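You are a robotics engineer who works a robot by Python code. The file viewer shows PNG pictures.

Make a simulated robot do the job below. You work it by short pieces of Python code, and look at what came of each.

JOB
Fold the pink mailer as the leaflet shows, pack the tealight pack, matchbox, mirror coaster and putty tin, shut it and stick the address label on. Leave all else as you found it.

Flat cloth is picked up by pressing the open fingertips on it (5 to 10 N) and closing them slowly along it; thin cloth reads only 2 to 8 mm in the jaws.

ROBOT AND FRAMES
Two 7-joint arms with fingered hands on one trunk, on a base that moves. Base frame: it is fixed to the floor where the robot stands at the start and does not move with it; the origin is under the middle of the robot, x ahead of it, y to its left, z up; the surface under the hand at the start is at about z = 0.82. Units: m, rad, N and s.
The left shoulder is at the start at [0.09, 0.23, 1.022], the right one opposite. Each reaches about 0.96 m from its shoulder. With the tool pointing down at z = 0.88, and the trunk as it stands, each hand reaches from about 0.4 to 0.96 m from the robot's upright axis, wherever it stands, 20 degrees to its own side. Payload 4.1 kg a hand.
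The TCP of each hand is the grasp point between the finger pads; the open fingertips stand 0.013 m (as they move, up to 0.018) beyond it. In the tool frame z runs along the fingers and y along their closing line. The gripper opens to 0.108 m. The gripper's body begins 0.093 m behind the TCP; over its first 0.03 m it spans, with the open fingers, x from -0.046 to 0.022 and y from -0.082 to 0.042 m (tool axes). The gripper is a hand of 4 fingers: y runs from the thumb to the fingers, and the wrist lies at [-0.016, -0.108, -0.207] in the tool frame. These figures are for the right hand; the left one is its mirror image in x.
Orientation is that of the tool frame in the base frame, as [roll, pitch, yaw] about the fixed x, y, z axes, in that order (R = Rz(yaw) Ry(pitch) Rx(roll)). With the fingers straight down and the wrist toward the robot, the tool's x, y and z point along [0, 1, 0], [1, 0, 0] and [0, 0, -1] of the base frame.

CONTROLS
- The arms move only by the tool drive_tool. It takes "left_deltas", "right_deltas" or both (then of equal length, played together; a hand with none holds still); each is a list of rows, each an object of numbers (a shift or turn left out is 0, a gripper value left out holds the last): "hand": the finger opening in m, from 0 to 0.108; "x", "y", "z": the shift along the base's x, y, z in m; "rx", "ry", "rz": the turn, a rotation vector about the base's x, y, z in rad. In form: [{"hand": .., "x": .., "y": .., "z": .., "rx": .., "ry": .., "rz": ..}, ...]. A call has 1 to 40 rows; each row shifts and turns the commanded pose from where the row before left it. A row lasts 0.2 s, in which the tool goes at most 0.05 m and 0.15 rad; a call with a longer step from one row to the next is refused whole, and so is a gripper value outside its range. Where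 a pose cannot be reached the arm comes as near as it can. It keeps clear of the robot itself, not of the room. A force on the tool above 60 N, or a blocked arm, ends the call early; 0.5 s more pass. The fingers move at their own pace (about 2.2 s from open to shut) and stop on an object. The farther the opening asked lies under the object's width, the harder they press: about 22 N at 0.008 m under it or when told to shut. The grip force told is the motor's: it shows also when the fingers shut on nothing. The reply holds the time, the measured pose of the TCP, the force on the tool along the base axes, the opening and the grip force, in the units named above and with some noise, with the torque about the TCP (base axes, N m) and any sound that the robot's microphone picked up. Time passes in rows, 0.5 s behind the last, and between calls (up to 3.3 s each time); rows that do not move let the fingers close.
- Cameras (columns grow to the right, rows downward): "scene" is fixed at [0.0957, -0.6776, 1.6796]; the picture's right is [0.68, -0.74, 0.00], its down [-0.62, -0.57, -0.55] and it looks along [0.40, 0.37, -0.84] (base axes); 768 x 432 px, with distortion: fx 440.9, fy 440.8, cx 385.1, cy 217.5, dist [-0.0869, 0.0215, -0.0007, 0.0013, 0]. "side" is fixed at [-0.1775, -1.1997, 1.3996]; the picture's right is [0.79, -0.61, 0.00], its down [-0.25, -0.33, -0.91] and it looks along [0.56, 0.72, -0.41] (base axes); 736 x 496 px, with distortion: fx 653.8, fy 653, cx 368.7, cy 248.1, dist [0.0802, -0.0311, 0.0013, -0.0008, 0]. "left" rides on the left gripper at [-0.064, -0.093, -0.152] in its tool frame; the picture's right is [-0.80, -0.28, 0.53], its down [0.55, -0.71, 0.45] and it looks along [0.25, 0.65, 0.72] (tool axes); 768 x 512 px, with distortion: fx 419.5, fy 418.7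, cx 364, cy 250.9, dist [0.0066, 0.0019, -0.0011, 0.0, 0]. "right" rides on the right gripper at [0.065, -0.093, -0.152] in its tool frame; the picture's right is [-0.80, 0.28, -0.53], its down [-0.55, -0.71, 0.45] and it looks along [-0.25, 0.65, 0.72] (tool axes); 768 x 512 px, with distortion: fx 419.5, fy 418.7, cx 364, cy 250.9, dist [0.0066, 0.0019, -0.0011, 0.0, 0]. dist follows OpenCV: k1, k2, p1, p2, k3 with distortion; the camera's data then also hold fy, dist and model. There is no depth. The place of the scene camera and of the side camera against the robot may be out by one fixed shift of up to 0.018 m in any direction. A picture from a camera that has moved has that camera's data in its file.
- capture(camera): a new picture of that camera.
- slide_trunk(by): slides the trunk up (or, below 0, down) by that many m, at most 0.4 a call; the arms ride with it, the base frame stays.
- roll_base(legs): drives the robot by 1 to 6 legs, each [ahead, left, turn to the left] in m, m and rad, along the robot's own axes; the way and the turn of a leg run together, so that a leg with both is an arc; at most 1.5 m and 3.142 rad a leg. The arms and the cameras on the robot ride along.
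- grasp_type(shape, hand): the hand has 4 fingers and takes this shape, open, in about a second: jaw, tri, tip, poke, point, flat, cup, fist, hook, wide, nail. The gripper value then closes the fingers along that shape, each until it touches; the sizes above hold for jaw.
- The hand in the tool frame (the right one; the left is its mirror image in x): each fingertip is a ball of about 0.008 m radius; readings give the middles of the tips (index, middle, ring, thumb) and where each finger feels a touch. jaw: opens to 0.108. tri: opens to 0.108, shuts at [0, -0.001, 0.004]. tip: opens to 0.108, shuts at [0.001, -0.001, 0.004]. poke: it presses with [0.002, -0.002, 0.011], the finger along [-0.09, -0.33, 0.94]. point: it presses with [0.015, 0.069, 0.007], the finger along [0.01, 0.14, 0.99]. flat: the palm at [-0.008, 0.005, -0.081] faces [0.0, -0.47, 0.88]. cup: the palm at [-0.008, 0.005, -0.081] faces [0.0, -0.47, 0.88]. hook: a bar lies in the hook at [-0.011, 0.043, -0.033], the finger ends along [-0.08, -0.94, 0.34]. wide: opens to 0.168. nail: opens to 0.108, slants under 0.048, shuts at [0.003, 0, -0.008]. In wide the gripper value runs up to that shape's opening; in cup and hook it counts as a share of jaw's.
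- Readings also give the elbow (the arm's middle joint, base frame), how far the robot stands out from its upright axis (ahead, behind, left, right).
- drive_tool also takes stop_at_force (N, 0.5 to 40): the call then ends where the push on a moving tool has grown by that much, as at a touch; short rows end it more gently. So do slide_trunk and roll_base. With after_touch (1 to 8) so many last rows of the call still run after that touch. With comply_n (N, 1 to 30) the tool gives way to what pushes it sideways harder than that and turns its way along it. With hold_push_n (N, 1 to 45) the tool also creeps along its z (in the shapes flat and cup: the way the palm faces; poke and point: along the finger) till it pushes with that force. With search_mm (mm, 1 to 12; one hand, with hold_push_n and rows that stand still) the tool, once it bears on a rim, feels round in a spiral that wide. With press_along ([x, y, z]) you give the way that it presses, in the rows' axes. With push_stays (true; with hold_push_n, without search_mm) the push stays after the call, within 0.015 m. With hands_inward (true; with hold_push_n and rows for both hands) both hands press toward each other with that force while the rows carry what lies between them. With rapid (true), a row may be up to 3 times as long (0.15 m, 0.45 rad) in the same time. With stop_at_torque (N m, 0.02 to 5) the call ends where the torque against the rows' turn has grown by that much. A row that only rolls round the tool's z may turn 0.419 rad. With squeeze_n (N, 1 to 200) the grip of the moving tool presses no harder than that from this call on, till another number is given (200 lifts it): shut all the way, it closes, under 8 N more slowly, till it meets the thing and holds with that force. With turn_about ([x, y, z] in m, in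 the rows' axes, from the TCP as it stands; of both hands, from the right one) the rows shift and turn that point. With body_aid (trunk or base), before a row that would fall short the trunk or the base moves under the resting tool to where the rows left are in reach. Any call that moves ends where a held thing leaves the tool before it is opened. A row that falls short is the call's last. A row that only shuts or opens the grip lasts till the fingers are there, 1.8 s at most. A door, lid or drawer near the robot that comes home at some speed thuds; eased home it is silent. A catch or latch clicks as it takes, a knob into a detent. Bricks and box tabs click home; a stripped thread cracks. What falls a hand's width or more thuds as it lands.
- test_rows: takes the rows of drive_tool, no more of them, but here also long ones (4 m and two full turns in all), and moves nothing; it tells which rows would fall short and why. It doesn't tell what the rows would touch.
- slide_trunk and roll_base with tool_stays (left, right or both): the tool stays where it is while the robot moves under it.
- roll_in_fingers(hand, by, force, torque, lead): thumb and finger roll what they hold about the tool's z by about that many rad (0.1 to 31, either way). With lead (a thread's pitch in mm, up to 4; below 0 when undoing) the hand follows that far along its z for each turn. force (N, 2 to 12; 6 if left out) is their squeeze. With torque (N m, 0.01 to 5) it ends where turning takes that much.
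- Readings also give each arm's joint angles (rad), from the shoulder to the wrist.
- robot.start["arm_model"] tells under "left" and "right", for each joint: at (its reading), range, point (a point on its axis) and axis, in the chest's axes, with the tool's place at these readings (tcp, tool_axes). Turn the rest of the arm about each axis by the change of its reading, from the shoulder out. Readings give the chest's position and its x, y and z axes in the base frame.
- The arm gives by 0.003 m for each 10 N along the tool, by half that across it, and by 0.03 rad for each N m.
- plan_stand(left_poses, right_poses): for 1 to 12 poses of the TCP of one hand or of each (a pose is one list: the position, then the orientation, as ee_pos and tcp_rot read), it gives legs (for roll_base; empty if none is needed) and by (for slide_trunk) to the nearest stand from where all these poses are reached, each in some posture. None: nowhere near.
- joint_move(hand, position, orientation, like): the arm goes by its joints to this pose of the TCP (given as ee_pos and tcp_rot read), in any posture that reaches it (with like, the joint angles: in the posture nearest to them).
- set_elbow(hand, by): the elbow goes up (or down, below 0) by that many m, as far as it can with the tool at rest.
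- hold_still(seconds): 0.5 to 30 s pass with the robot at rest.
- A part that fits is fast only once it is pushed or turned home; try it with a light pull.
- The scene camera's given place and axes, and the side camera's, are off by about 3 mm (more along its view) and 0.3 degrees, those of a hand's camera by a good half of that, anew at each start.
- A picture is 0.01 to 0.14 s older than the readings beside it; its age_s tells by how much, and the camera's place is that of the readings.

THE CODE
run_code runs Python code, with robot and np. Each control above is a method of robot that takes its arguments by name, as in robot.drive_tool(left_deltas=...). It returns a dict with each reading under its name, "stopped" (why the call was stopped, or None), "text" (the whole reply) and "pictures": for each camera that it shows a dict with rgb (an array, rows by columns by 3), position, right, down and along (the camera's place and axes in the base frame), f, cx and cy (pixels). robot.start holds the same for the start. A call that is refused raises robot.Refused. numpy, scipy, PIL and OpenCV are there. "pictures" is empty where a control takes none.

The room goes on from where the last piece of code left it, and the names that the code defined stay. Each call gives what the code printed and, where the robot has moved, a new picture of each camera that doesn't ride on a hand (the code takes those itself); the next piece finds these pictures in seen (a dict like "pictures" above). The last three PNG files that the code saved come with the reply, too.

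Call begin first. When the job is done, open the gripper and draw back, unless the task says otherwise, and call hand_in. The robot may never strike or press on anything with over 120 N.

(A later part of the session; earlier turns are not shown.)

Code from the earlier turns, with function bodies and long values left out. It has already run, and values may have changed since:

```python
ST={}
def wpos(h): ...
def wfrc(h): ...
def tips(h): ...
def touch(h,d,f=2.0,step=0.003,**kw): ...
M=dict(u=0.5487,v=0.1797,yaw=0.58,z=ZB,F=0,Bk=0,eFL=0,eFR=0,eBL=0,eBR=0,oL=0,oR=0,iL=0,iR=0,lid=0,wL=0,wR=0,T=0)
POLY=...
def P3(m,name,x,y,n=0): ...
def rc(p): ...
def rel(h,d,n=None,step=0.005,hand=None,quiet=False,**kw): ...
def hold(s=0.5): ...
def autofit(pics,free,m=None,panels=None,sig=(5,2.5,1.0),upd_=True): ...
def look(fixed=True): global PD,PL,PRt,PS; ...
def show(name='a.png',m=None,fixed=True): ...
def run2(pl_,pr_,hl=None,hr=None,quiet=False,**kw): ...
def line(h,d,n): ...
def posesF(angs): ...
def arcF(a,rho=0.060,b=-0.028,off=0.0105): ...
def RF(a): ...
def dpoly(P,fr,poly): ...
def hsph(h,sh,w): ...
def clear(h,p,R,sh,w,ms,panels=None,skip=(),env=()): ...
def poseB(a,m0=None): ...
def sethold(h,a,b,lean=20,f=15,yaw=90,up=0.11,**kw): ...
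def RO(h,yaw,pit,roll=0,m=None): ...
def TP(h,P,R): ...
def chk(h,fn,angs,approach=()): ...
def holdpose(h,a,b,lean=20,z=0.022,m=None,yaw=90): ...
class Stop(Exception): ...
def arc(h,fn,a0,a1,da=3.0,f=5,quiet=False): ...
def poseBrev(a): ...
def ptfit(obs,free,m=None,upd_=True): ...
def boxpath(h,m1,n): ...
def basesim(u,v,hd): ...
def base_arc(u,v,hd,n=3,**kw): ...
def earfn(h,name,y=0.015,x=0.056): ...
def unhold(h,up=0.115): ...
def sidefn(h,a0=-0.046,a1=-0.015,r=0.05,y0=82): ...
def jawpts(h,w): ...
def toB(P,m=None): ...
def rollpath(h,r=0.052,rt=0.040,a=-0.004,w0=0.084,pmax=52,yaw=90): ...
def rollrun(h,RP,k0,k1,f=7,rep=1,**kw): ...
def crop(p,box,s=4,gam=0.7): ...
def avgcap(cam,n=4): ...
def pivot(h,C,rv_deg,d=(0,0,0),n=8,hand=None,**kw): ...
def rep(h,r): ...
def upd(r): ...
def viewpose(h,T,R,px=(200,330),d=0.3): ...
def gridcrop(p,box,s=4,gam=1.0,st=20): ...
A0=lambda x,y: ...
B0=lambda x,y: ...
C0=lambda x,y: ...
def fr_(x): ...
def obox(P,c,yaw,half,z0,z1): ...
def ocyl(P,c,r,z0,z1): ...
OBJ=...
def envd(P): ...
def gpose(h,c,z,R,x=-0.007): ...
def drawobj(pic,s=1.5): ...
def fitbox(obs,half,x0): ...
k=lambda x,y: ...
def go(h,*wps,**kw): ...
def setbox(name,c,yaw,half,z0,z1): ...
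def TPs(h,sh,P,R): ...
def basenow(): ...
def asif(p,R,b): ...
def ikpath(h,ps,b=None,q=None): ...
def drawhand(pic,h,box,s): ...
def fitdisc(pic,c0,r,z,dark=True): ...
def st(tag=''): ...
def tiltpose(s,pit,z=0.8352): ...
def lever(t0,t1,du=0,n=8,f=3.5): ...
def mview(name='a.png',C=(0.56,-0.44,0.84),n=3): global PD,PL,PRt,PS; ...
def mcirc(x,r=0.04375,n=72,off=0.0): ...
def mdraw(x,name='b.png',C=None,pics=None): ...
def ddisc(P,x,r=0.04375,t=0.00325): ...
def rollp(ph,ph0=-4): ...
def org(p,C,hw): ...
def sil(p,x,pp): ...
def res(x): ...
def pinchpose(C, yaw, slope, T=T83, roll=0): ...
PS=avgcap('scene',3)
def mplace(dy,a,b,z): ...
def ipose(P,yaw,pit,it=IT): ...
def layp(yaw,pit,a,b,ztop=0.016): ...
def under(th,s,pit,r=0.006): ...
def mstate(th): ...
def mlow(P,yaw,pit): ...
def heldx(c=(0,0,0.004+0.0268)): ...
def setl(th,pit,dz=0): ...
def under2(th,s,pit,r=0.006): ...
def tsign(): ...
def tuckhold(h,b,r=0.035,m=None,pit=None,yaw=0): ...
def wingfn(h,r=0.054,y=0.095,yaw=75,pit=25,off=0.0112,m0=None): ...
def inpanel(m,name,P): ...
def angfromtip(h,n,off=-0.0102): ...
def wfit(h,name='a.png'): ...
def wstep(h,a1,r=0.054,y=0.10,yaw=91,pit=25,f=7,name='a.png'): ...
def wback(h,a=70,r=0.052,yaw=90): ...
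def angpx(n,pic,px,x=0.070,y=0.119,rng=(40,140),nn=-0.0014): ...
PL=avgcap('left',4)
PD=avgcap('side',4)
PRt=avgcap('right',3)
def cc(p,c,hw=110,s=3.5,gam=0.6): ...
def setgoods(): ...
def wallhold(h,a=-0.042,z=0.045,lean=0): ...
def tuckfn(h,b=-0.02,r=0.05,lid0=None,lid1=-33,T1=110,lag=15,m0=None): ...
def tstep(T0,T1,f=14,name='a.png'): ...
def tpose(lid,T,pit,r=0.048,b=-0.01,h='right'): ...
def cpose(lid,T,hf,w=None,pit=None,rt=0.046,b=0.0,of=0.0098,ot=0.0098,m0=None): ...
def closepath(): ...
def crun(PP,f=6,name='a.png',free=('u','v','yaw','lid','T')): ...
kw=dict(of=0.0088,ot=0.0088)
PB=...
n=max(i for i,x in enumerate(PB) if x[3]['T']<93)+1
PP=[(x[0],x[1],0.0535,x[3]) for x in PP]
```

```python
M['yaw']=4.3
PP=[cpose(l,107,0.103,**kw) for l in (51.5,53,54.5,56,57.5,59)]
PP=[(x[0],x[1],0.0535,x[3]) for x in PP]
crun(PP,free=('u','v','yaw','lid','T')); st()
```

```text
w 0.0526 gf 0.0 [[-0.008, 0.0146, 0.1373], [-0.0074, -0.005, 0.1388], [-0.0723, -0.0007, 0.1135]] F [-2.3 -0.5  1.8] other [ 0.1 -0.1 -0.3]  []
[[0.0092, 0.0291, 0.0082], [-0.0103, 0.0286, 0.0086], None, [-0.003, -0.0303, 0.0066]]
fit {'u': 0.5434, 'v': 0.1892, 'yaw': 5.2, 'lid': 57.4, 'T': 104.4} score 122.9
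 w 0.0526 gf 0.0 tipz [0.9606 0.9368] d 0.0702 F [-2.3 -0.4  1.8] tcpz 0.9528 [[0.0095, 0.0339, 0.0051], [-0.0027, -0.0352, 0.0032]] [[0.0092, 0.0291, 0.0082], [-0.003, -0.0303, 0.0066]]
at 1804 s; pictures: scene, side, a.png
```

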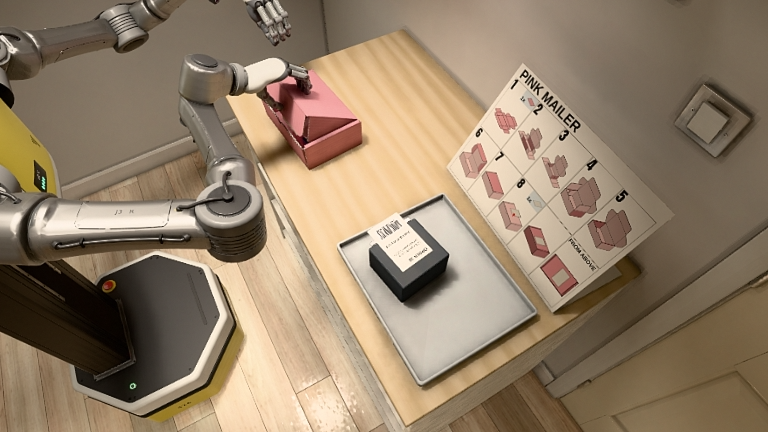

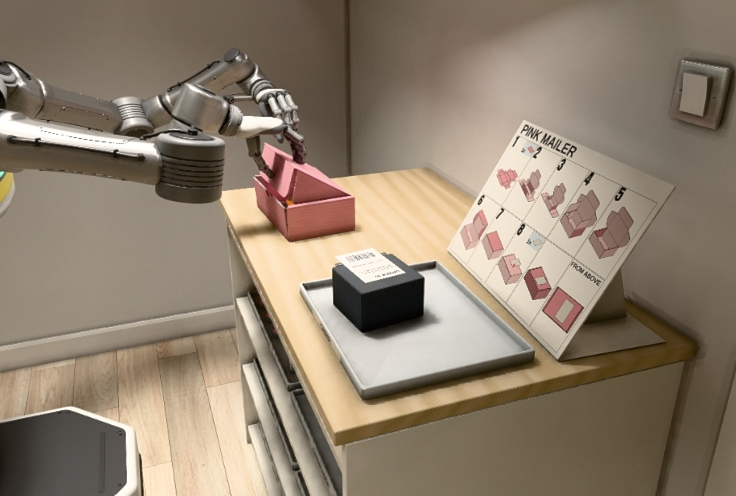

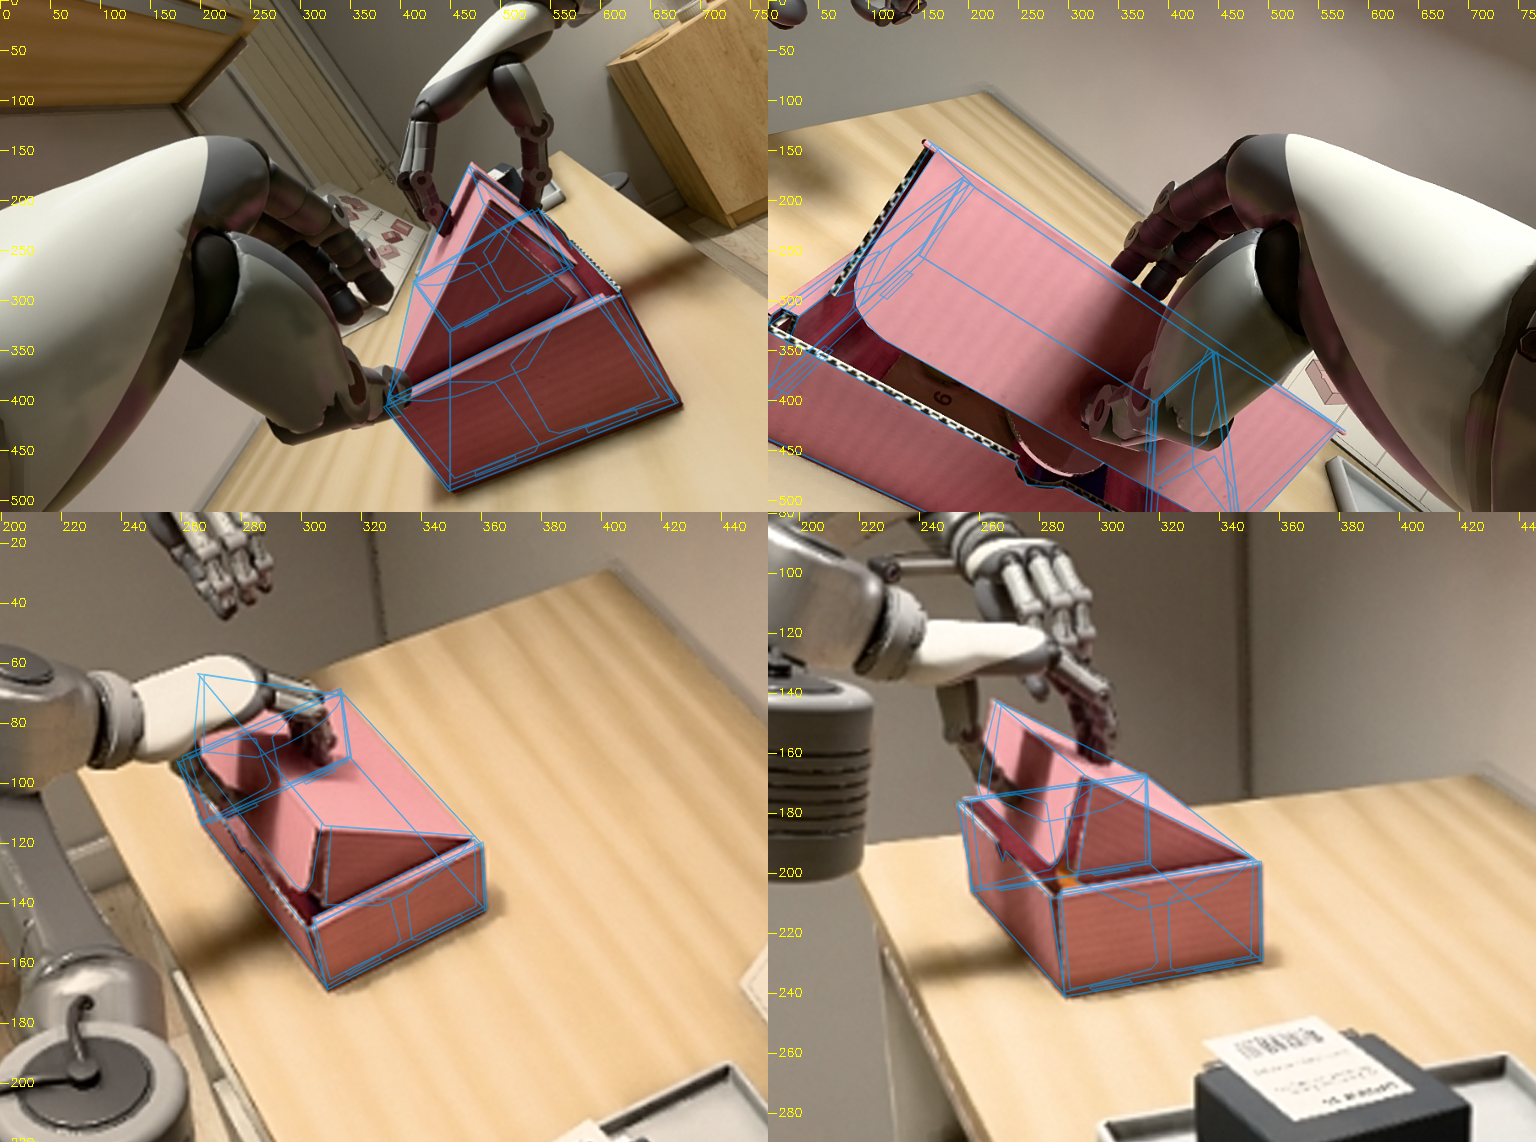

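```python
M['u']=0.5422;M['yaw']=4.8
PP=[cpose(l,107,0.103,**kw) for l in (60.5,62,63.5,65,66.5,68)]
PP=[(x[0],x[1],0.0535,x[3]) for x in PP]
for x in PP:
    f,t=jawpts('right',0.0535);print(np.round(toB(x[0]+x[1].apply(t)),4))
crun(PP,free=('u','v','yaw','lid','T')); st()
```

```text
[-0.0728 -0.0027  0.1096]
[-0.0736 -0.0027  0.1057]
[-0.0743 -0.0027  0.1017]
[-0.0749 -0.0027  0.0978]
[-0.0753 -0.0027  0.0938]
[-0.0757 -0.0027  0.0898]
w 0.0534 gf 0.1 [[-0.0157, 0.011, 0.1239], [-0.0158, -0.0076, 0.124], [-0.0761, -0.0024, 0.0894]] F [-2.6 -0.1  2.3] other [-0.5 -0.4  0.5]  []
[[0.0084, 0.0292, 0.0081], [-0.0098, 0.0289, 0.0081], None, [-0.0035, -0.029, 0.0077]]
fit {'u': 0.5415, 'v': 0.1887, 'yaw': 5.7, 'lid': 66.7, 'T': 103.5} score 134.8
 w 0.0534 gf 0.1 tipz [0.9472 0.9127] d 0.0709 F [-2.6 -0.1  2.3] tcpz 0.9332 [[0.0087, 0.0348, 0.004], [-0.0027, -0.0352, 0.0032]] [[0.0084, 0.0292, 0.0081], [-0.0035, -0.029, 0.0077]]
at 1806 s; pictures: scene, side, a.png
```

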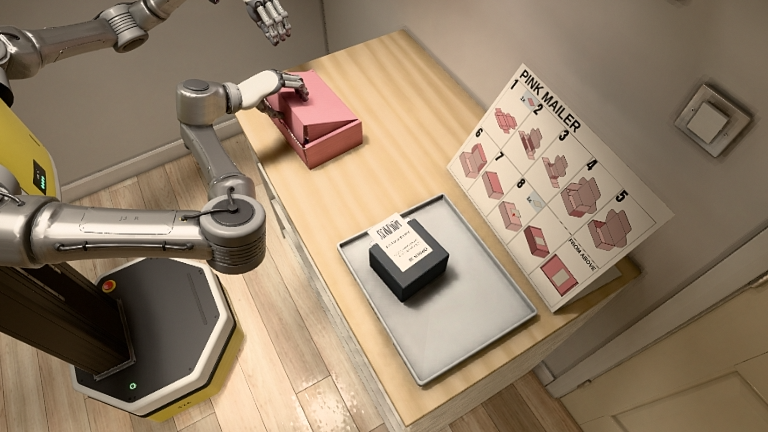

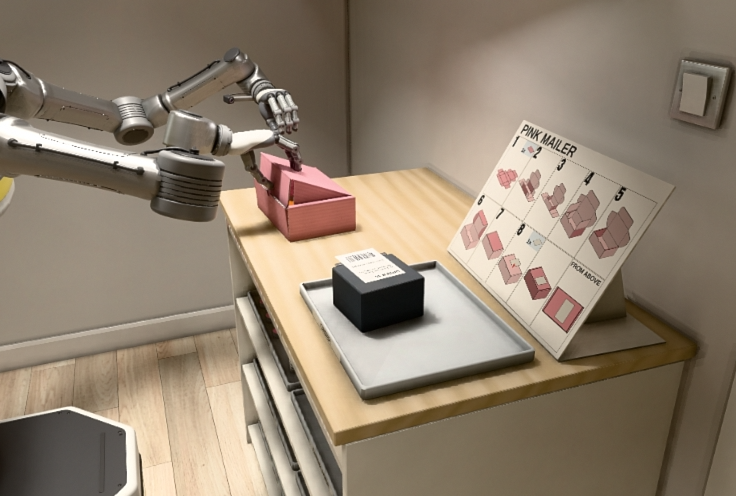

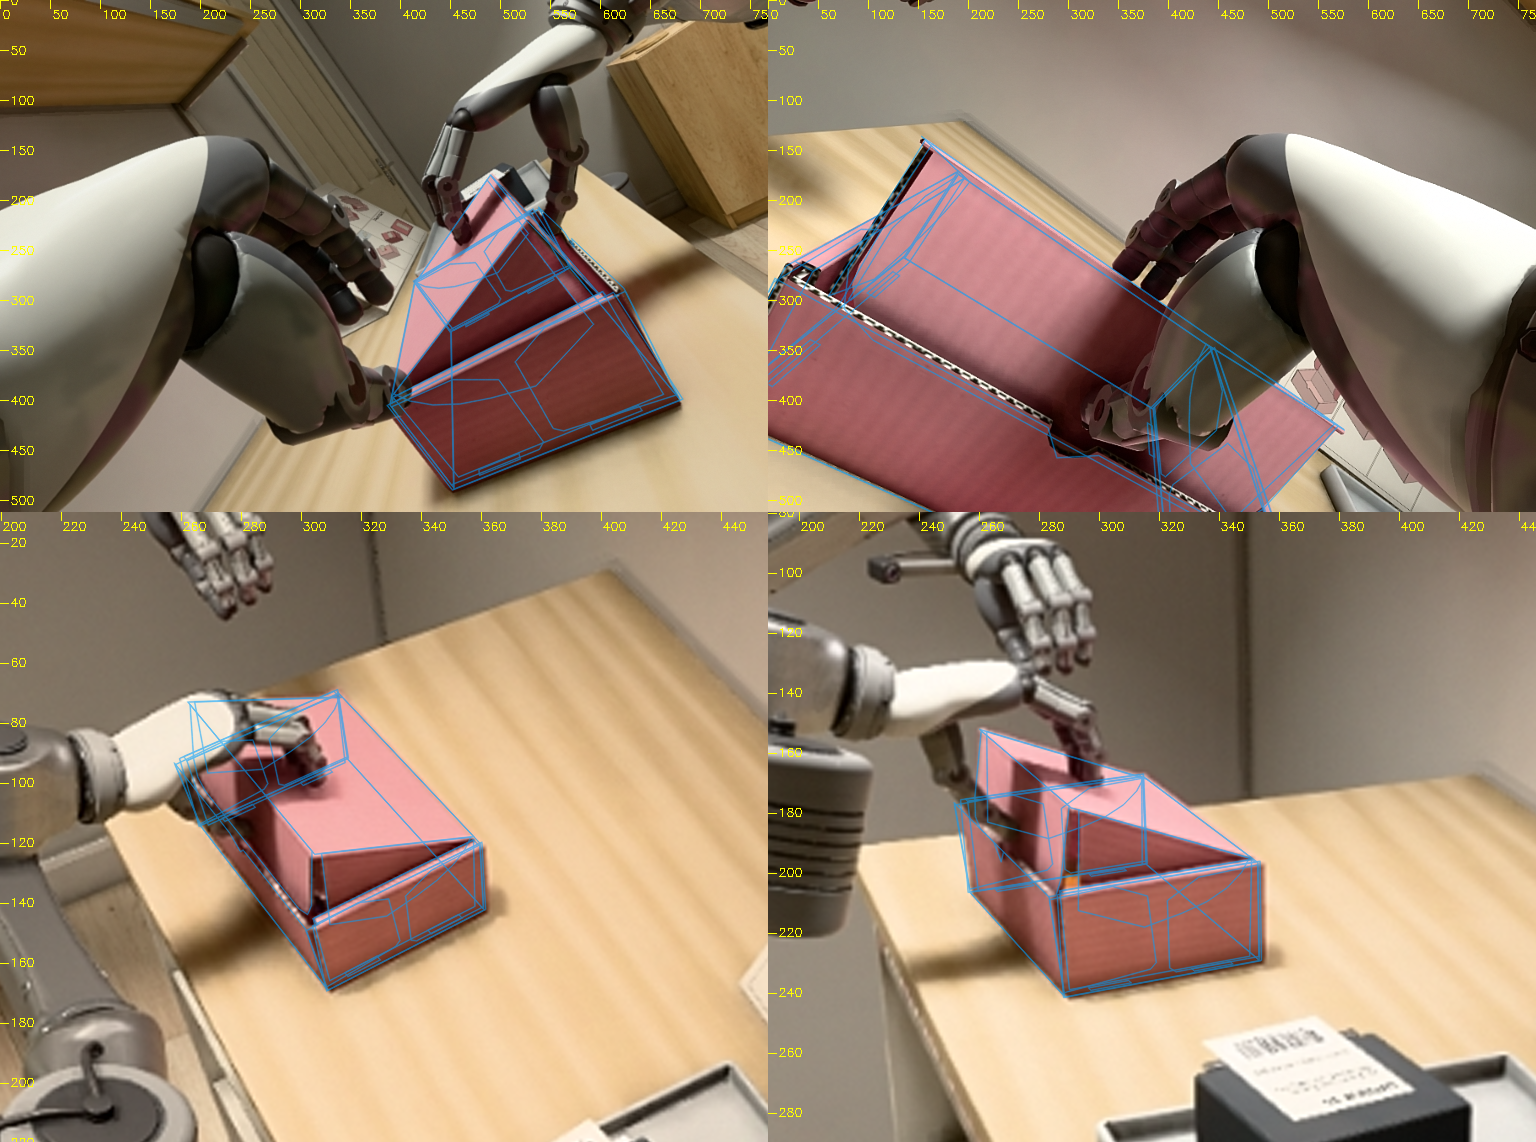

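```python
M['u']=0.5418;M['yaw']=5.0
def cpose2(lid,hf,ta,tz):
    m=dict(M,lid=lid,T=99);Pf=toB(P3(m,'lid',hf,-0.007,-0.0088));d=np.array([Pf[0]-ta,Pf[2]-tz])
    w=np.hypot(*d)-0.0175;pit=np.degrees(np.arctan2(d[1],d[0]))
    return cpose(lid,99,hf,w=w,pit=pit,**kw)
x=cpose(69.5,107,0.103,**kw);PP=[(x[0],x[1],0.0535,x[3])]
for ta,tz in [(-0.079,0.089),(-0.083,0.091),(-0.087,0.094),(-0.091,0.097),(-0.095,0.100),(-0.099,0.103),(-0.103,0.106)]:
    PP.append(cpose2(70,0.103,ta,tz))
PP+= [PP[-1]]*2
for x in PP:
    f,t=jawpts('right',x[2]);print(round(x[2],4),np.round(toB(x[0]+x[1].apply(t)),4),np.round(toB(x[0]+x[1].apply(f)),4))
```

```text
0.0535 [-0.076  -0.0027  0.0858] [-0.0165 -0.007   0.1222]
0.0525 [-0.0783 -0.0026  0.0905] [-0.0169 -0.007   0.1213]
0.0552 [-0.0822 -0.0028  0.0925] [-0.0169 -0.007   0.1213]
0.0577 [-0.0861 -0.0031  0.0954] [-0.0169 -0.007   0.1213]
0.0605 [-0.0901 -0.0034  0.0984] [-0.0169 -0.007   0.1213]
0.0635 [-0.094  -0.0037  0.1013] [-0.0169 -0.007   0.1213]
0.0666 [-0.0979 -0.004   0.1043] [-0.0169 -0.007   0.1213]
0.0699 [-0.1018 -0.0044  0.1072] [-0.0169 -0.007   0.1213]
0.0699 [-0.1018 -0.0044  0.1072] [-0.0169 -0.007   0.1213]
0.0699 [-0.1018 -0.0044  0.1072] [-0.0169 -0.007   0.1213]
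at 1806 s; pictures: none, as the robot has not moved
```

```python
ws=[0.0535,0.0535,0.057,0.057,0.0605,0.064,0.0675,0.071,0.071,0.071]
PP=[(x[0],x[1],w,x[3]) for x,w in zip(PP,ws)]
crun(PP,free=('u','v','yaw','lid','T','F')); st()
```

```text
w 0.0709 gf 0.0 [[-0.0176, 0.0118, 0.1215], [-0.0155, -0.0081, 0.121], [-0.1013, -0.0051, 0.1071]] F [1.2 0.5 2. ] other [-0.4 -0.2  0.4]  []
[None, [-0.007, 0.044, 0.0131], None, None]
fit {'u': 0.5426, 'v': 0.188, 'yaw': 5.3, 'lid': 68.7, 'T': 101.7, 'F': 86.7} score 143.8
 w 0.0709 gf 0.0 tipz [0.9448 0.9304] d 0.0866 F [1.2 0.5 2. ] tcpz 0.9411 [[0.0091, 0.0428, 0.004], [-0.0046, -0.0427, 0.0031]] [None, None]
at 1809 s; pictures: scene, side, a.png
```

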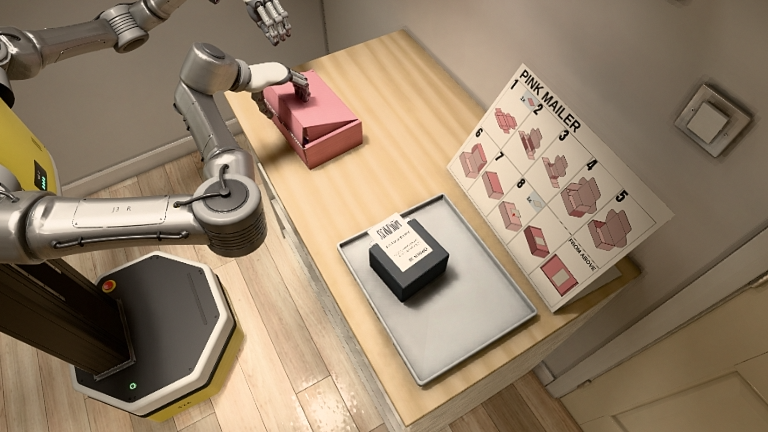

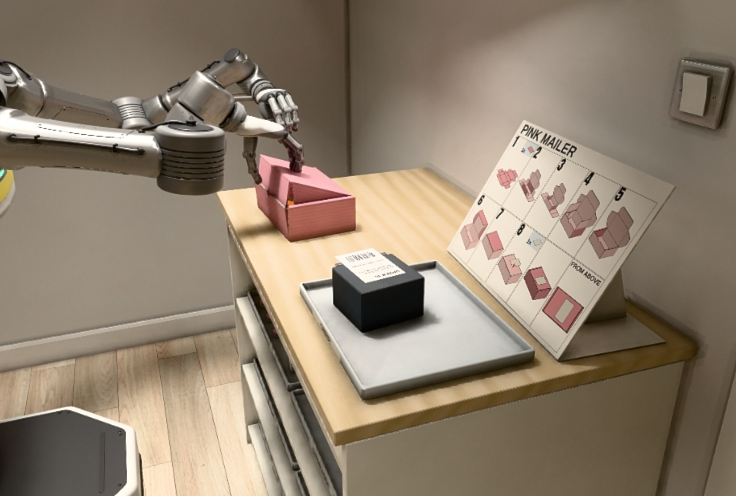

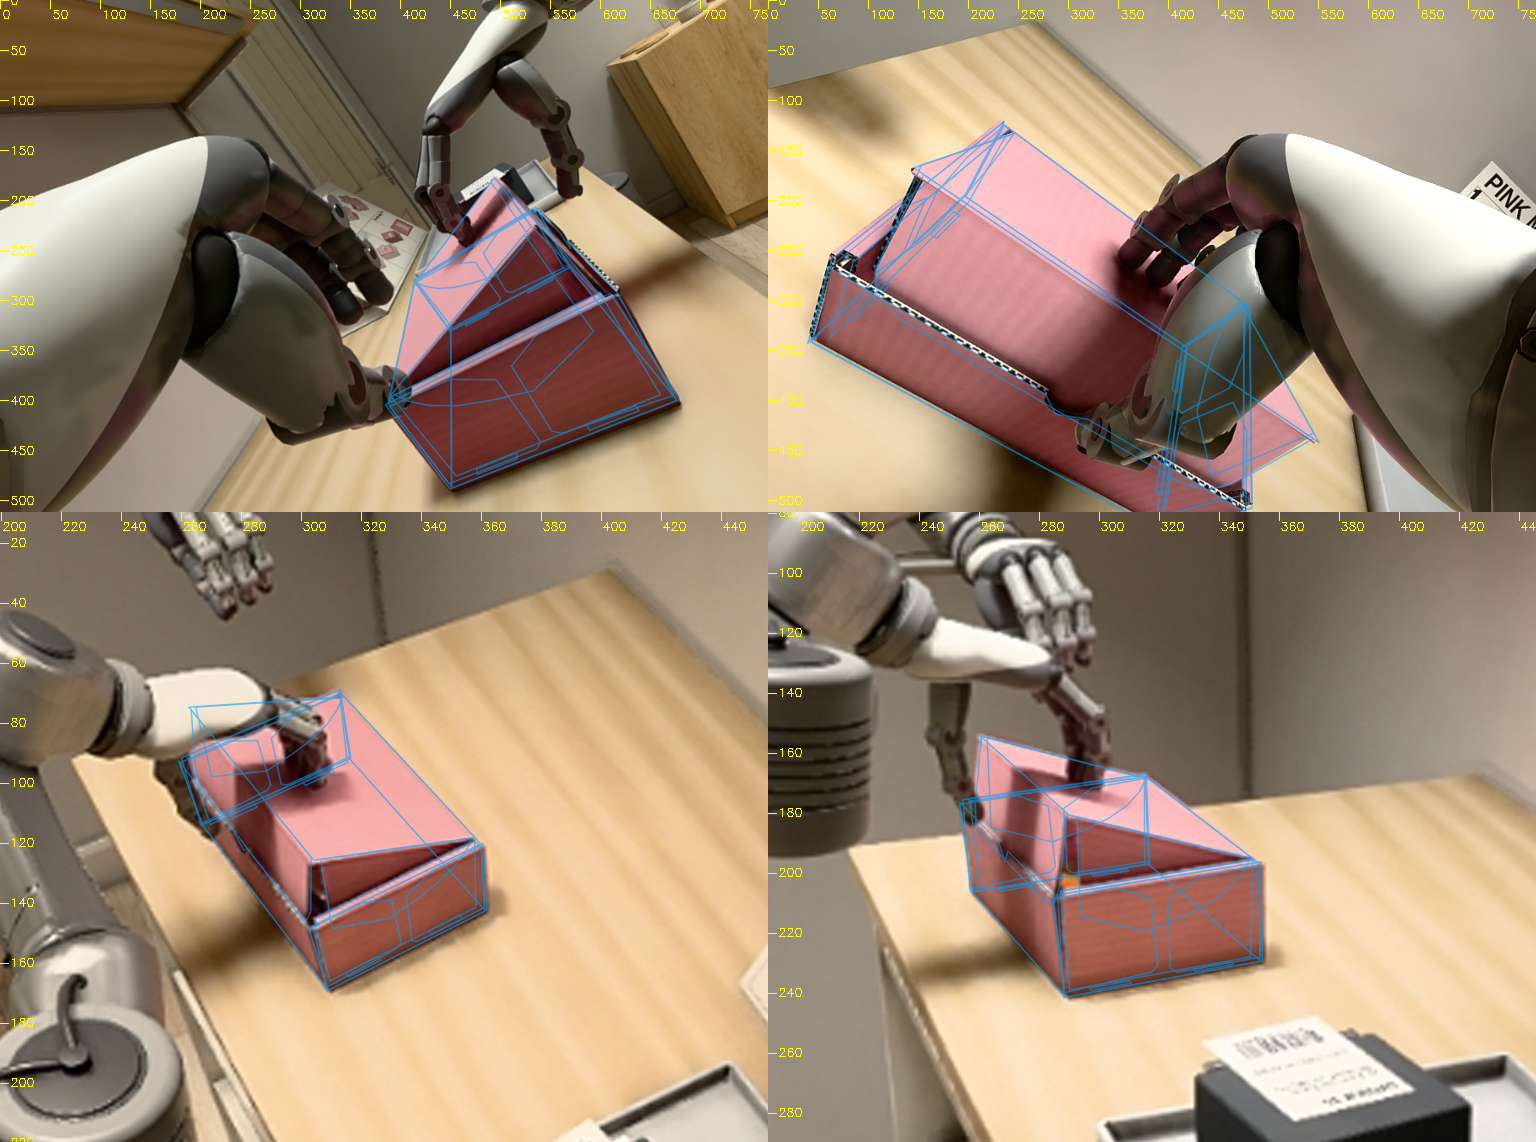

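```python
PP=[cpose(l,95,0.103,w=0.071,pit=np.interp(l,[70,88],[9.5,4]),**kw) for l in np.arange(71.5,84.1,1.25)]
crun(PP,f=7,free=('u','v','yaw','lid','F')); st()
```

```text
w 0.0701 gf 0.0 [[-0.0257, 0.0112, 0.0967], [-0.0261, -0.0074, 0.0961], [-0.1103, -0.0056, 0.0896]] F [-0.  -1.2  1.6] other [ 0.   0.2 -0.6]  []
[None, [-0.0075, 0.0415, 0.0126], None, None]
fit {'u': 0.5424, 'v': 0.1898, 'yaw': 5.0, 'lid': 83.4, 'F': 89.2} score 134.2
 w 0.0701 gf 0.0 tipz [0.92   0.9129] d 0.0866 F [-0.  -1.2  1.6] tcpz 0.92 [[0.0091, 0.0428, 0.004], [-0.0046, -0.0427, 0.0031]] [None, None]
at 1812 s; pictures: scene, side, a.png
```

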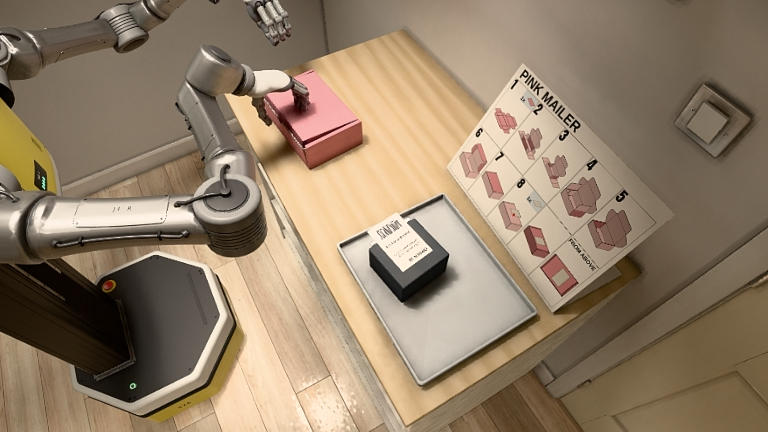

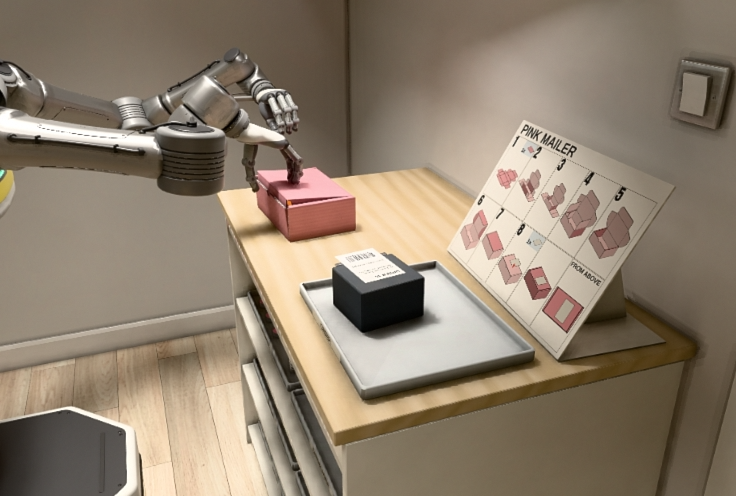

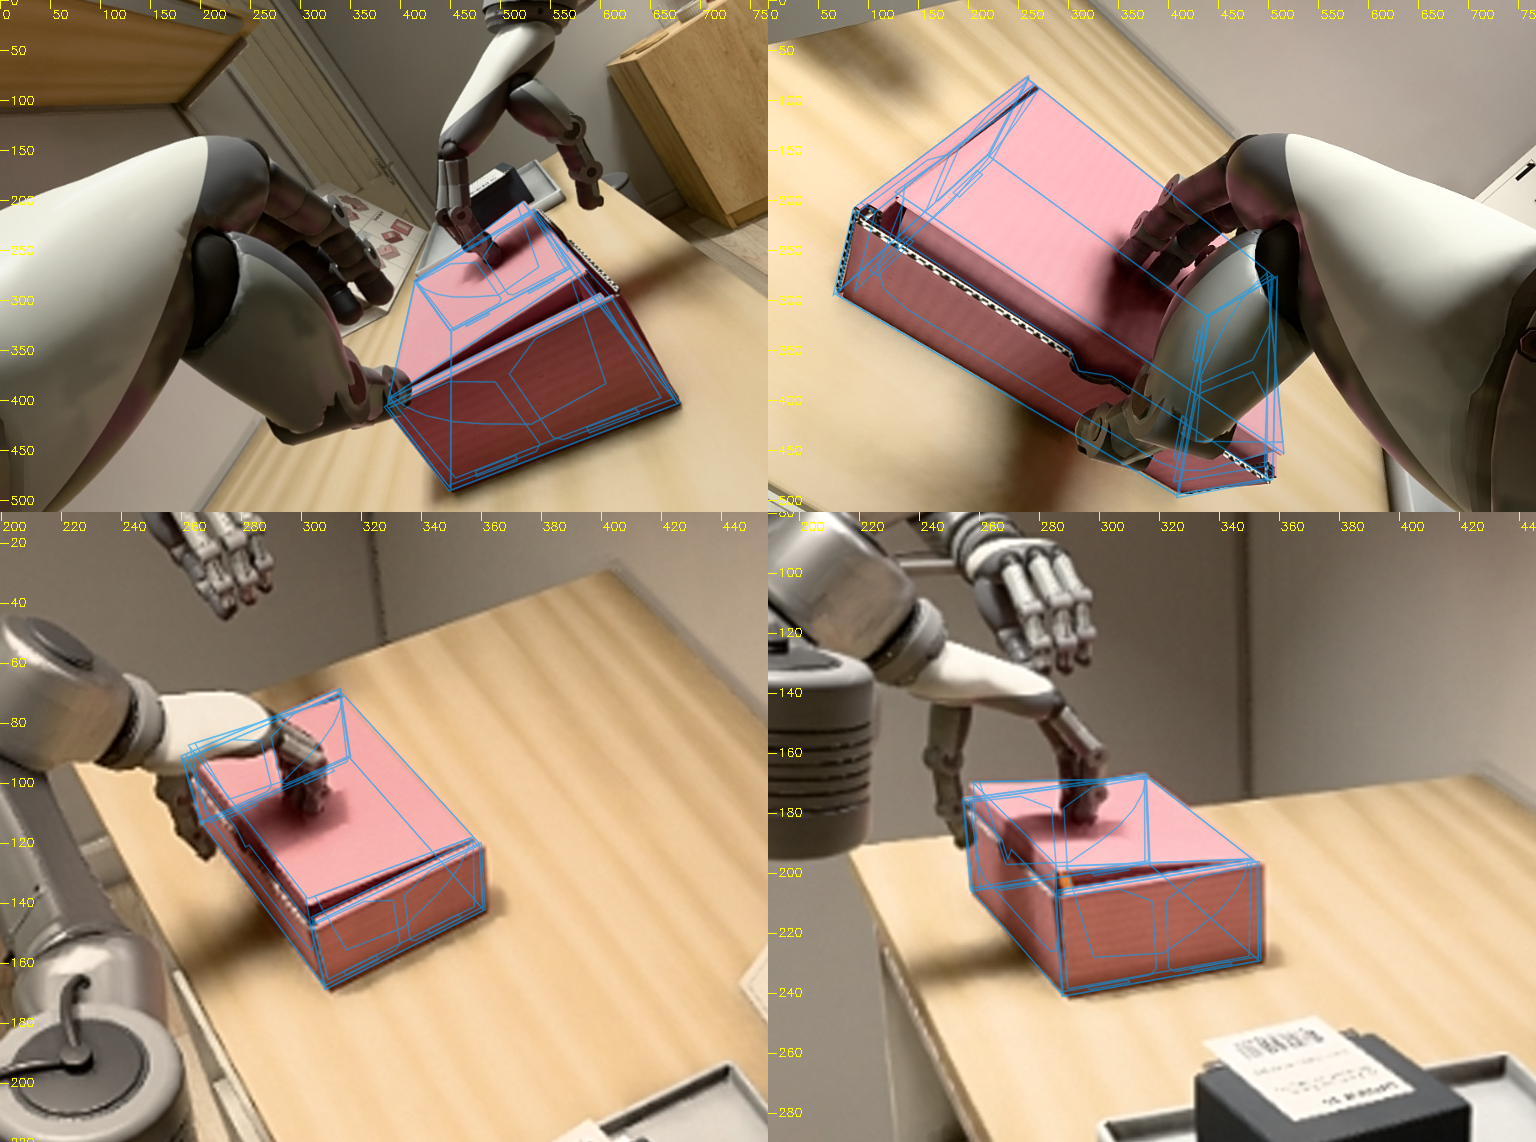

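```python
PP=[cpose(l,90,0.103,w=0.071,pit=np.interp(l,[70,88],[9.5,4]),**kw) for l in np.arange(84.6,93.1,0.6)]
try:
    crun(PP,f=5,free=('u','v','yaw','lid','F'))
except Stop as e: print(e)
st()
```

```text
w 0.0706 gf 0.0 [[-0.0268, 0.0127, 0.0837], [-0.0255, -0.0064, 0.0831], [-0.1117, -0.0037, 0.0786]] F [-0.1 -0.6  5.3] other [-0.1 -0.8 -0.3]  []
[None, [-0.0119, 0.0423, 0.0126], None, None]
fit {'u': 0.5397, 'v': 0.1903, 'yaw': 5.4, 'lid': 91.8, 'F': 92.8} score 147.1
 w 0.0706 gf 0.0 tipz [0.907  0.9019] d 0.0866 F [-0.1 -0.6  5.3] tcpz 0.908 [[0.0091, 0.0428, 0.004], [-0.0046, -0.0427, 0.0031]] [None, None]
at 1816 s; pictures: scene, side, a.png
```

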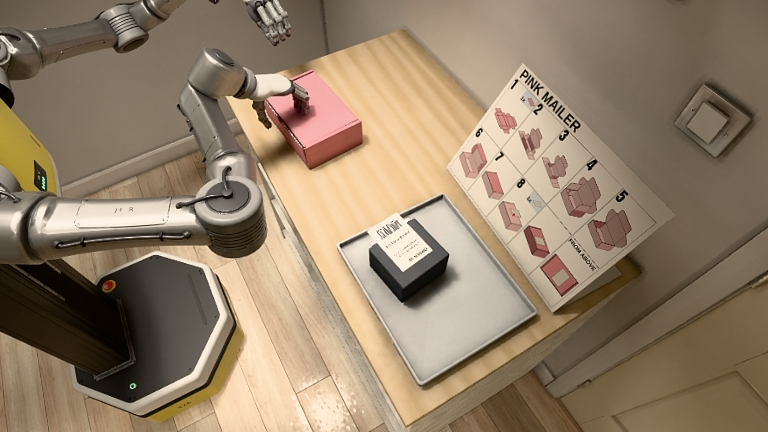

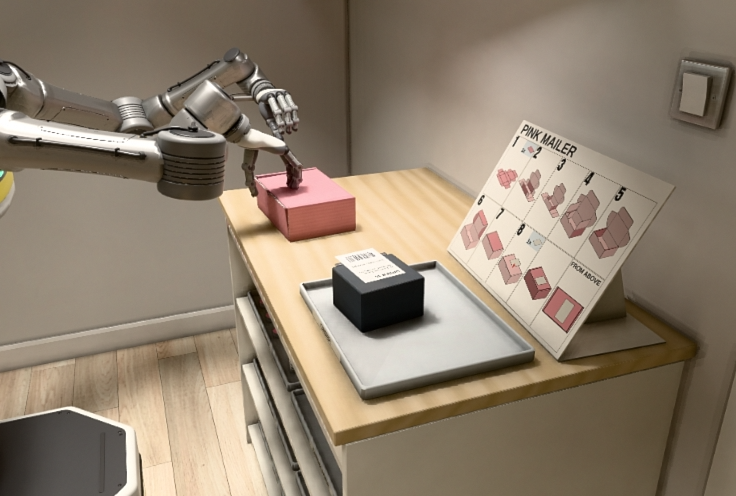

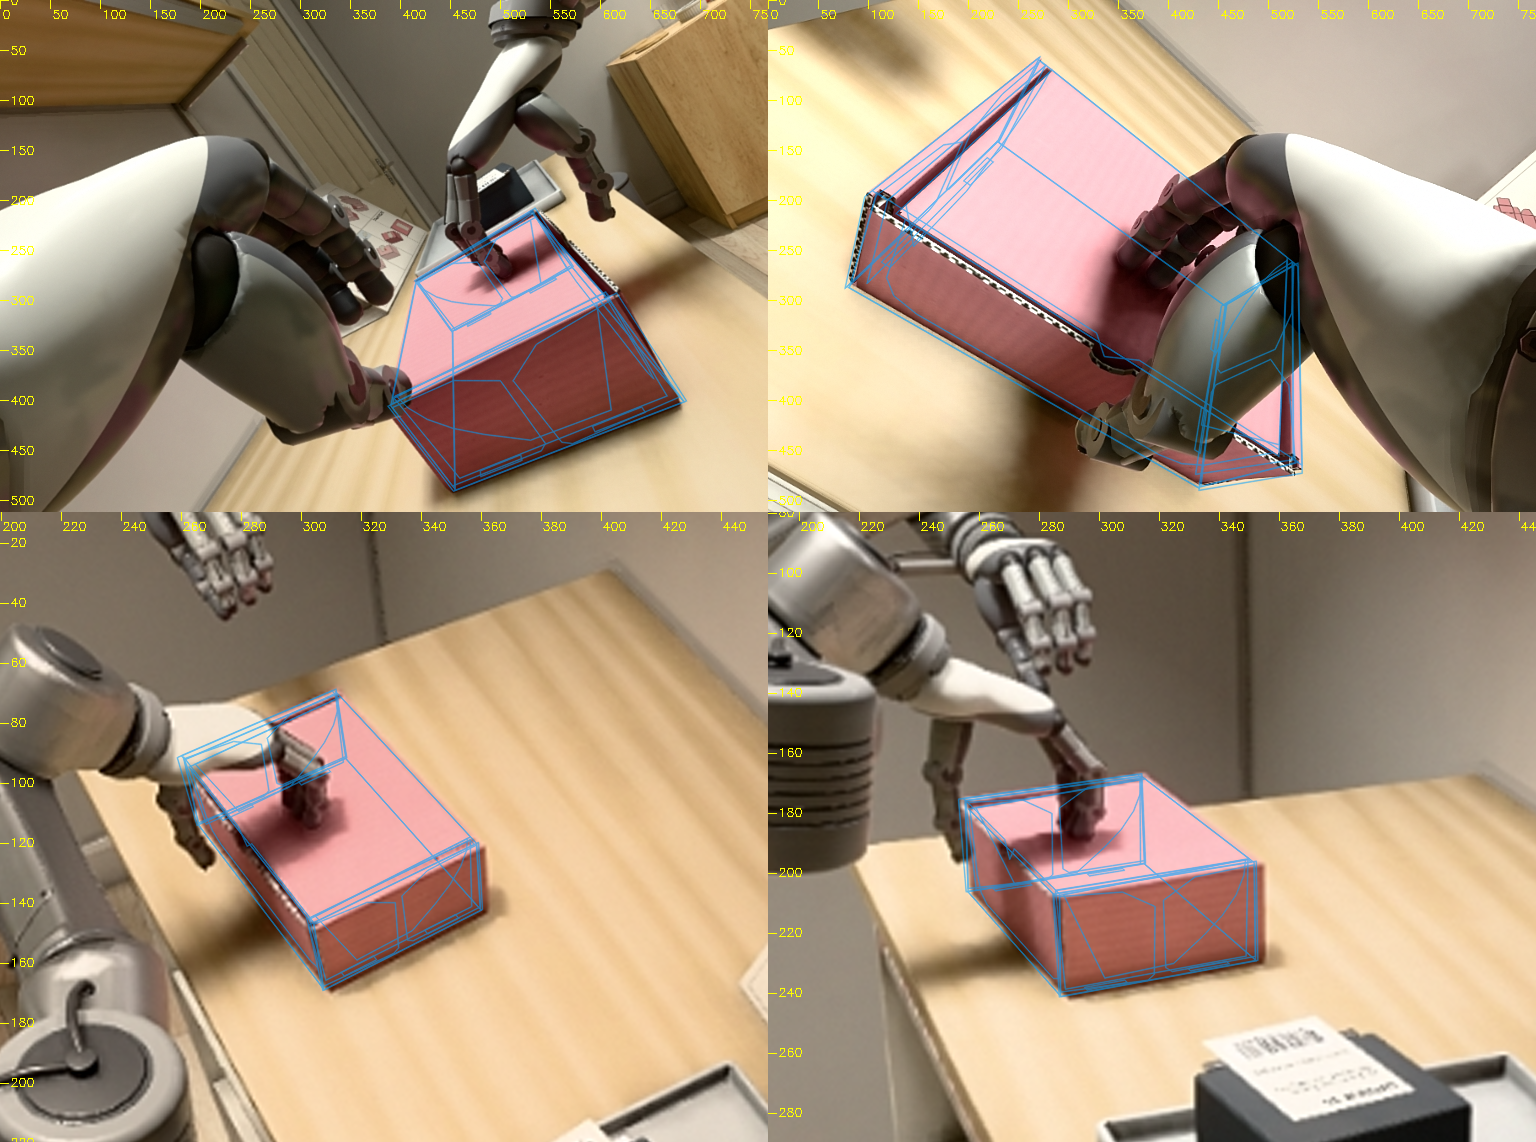

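```python
r=touch('right',[0,0,-0.003],5,0.0005) if False else None
```

```text
at 1816 s; pictures: none, as the robot has not moved
```

```python
r=touch('right',[0,0,-0.003],4,0.0005);rep('right',r)
for i in range(5):
    r=touch('right',[0,0,0.002],20,0.0007);print(np.round(toB(tips('right')[1]),4),np.round(wfrc('right'),1),ST['right_touch'],r.get('sound'))
M.update(u=0.542,v=0.189,yaw=5.2,F=87,lid=90,T=90)
look();autofit([PL,PRt,PS,PD],['lid'],m=dict(M));show('a.png')
```

```text
w 0.0701 gf 0.1 [[-0.0235, 0.012, 0.084], [-0.0236, -0.0074, 0.0839], [-0.1085, -0.0038, 0.0784]] F [-1.1 -1.7  9.9] other [-0.3 -0.5 -0.2]  []
[-0.0241 -0.0068  0.0833] [-1.7 -1.   7.3] [None, [-0.0127, 0.042, 0.0127], None, None] None
[-0.0232 -0.0069  0.0843] [-1.8  0.1  4.1] [None, [-0.0122, 0.0434, 0.0123], None, None] None
[-0.0222 -0.0067  0.0834] [-1.2 -0.1  0.5] None None
[-0.0222 -0.0064  0.086 ] [-0.5  0.2 -0.6] None None
[-0.0223 -0.0055  0.0881] [-0.7  1.1  1.4] None None
fit {'lid': 90.6} score 107.3
at 1823 s; pictures: scene, side, a.png
```

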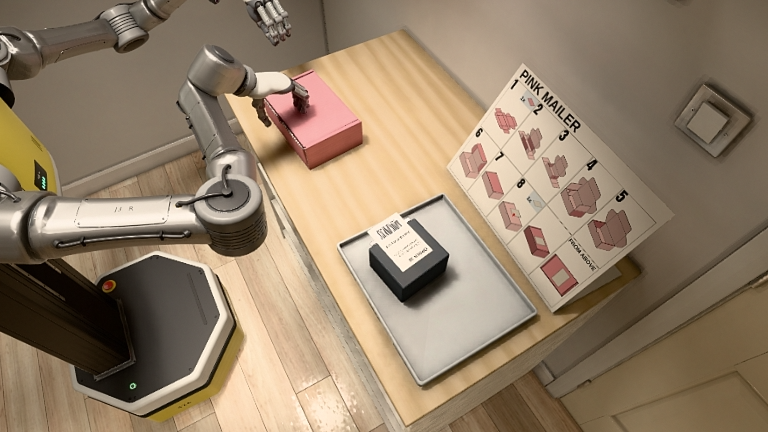

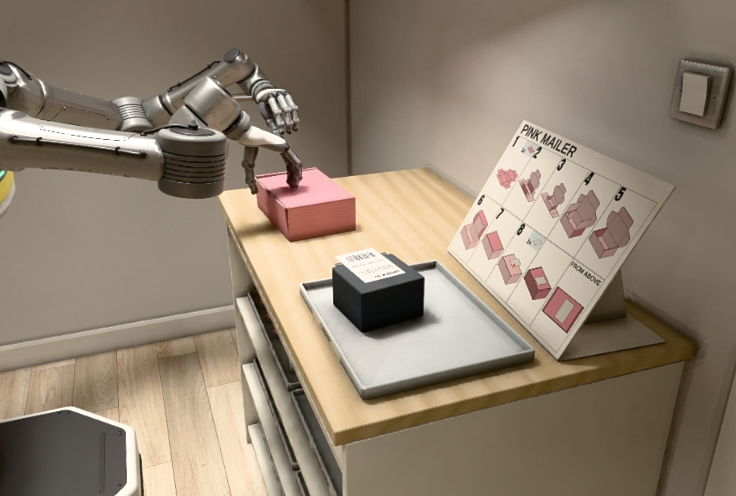

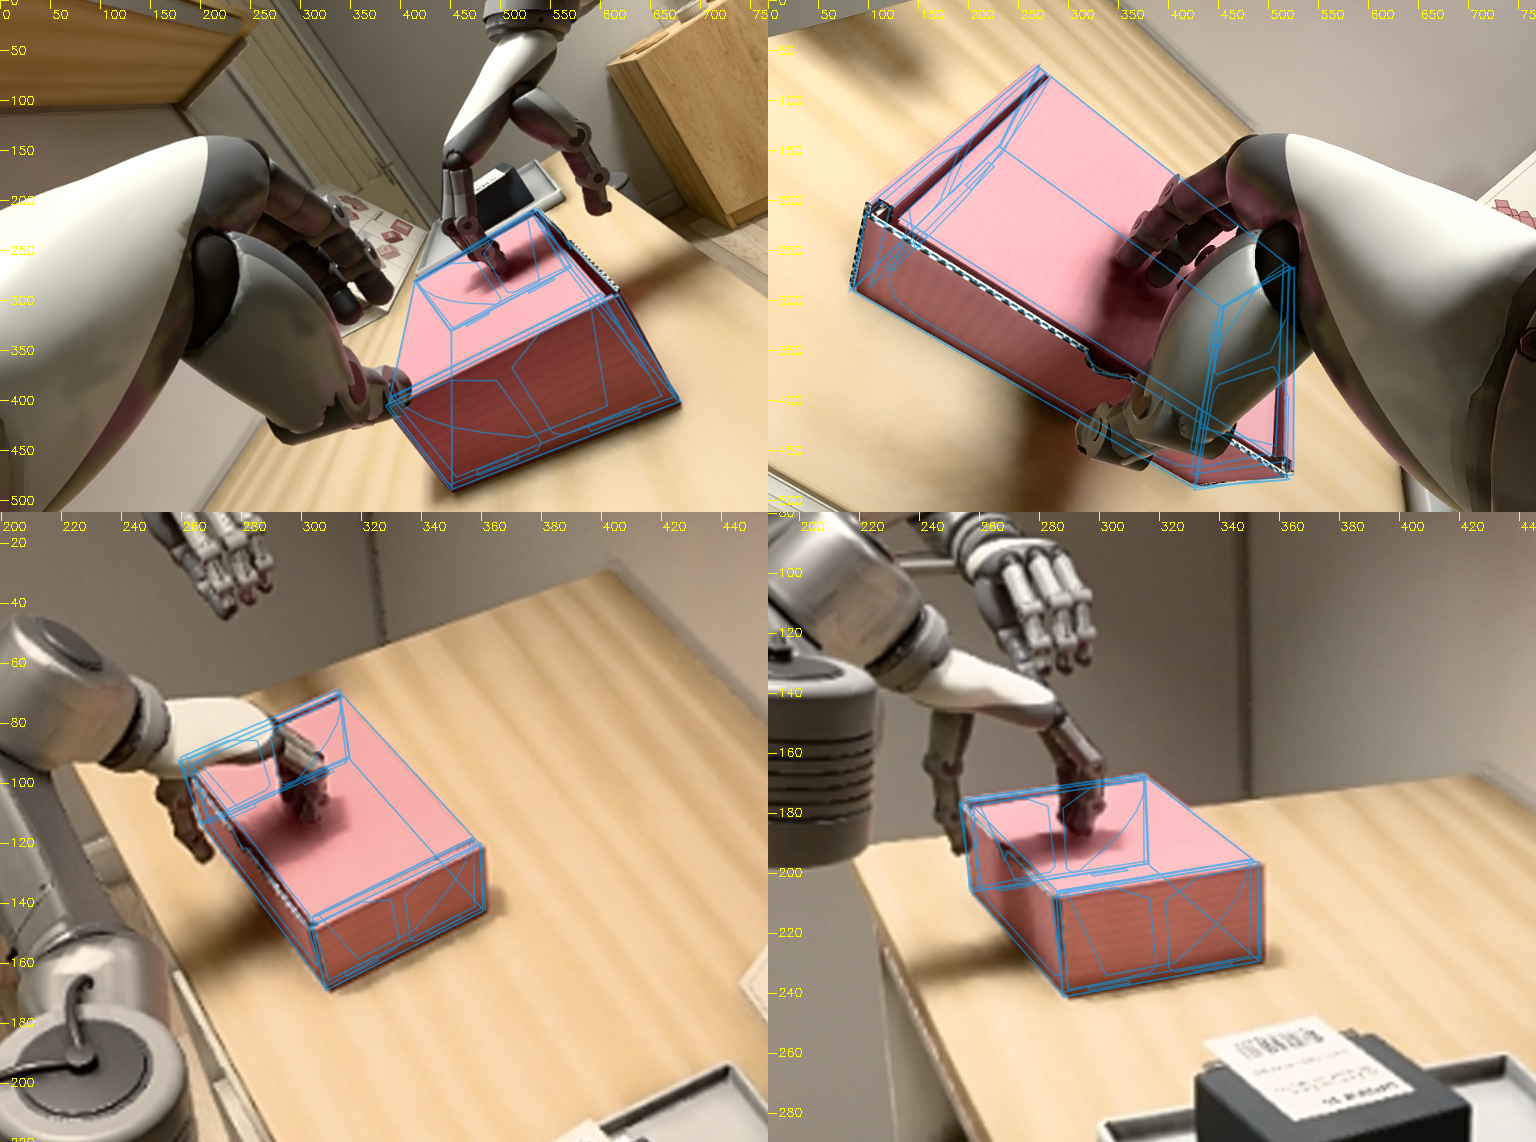

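```python
r=rel('right',[0,0,0.07],step=0.008)
hold(5)
look();autofit([PL,PRt,PS,PD],['u','v','yaw','lid','F'],m=dict(M),upd_=False)
from PIL import Image
Image.fromarray(np.hstack([PL['rgb'],PRt['rgb']])).save('a.png')
print(OBJ)
```

```text
R p [0.4723 0.186  0.9828] y [0.99 0.12 0.06] z [ 0.06  0.01 -1.  ] F [1.  0.3 0.1] w 0.0708 q [ 1.42  0.74 -1.19  2.06  0.88 -1.54  1.47] touch []
fit {'u': 0.5404, 'v': 0.1913, 'yaw': 5.4, 'lid': 90.0, 'F': 92.3} score 138.4
{'disp': ('b', (0.549, -0.2835), 8.6, (0.0605, 0.056), 0.826, 0.9015), 'label': ('b', (0.544, -0.255), 8.8, (0.038, 0.057), 0.9, 0.9035), 'rimF': ('b', (0.7185, -0.33), 1.0, (0.0025, 0.168), 0.8205, 0.8425), 'rimL': ('b', (0.575, -0.1662), 0.6, (0.144, 0.0025), 0.8205, 0.8425), 'rimR': ('b', (0.578, -0.5005), 1.2, (0.14, 0.0025), 0.8205, 0.8425), 'rimN': ('b', (0.4435, -0.335), 1.0, (0.0025, 0.168), 0.8205, 0.8425), 'floor': ('b', (0.576, -0.332), 0.8, (0.142, 0.165), 0.8205, 0.826), 'tea': ('b', (np.float64(0.5525759973734506), np.float64(0.22975390724181308)), 5.020069204558162, (0.06, 0.04), 0.8233, 0.8393), 'match': ('b', (np.float64(0.559690822322065), np.float64(0.14304387745315153)), 5.020069204558162, (0.055, 0.022), 0.8233, 0.8353), 'mirror': ('c', (np.float64(0.552487382952846), np.float64(0.1679089224210173)), 0.0437, 0.835, 0.8475), 'tin': ('c', (np.float64(0.5409787134164575), np.float64(0.24178524153277461)), 0.022, 0.839, 0.8545)}
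at 1830 s; pictures: scene, side, a.png
```

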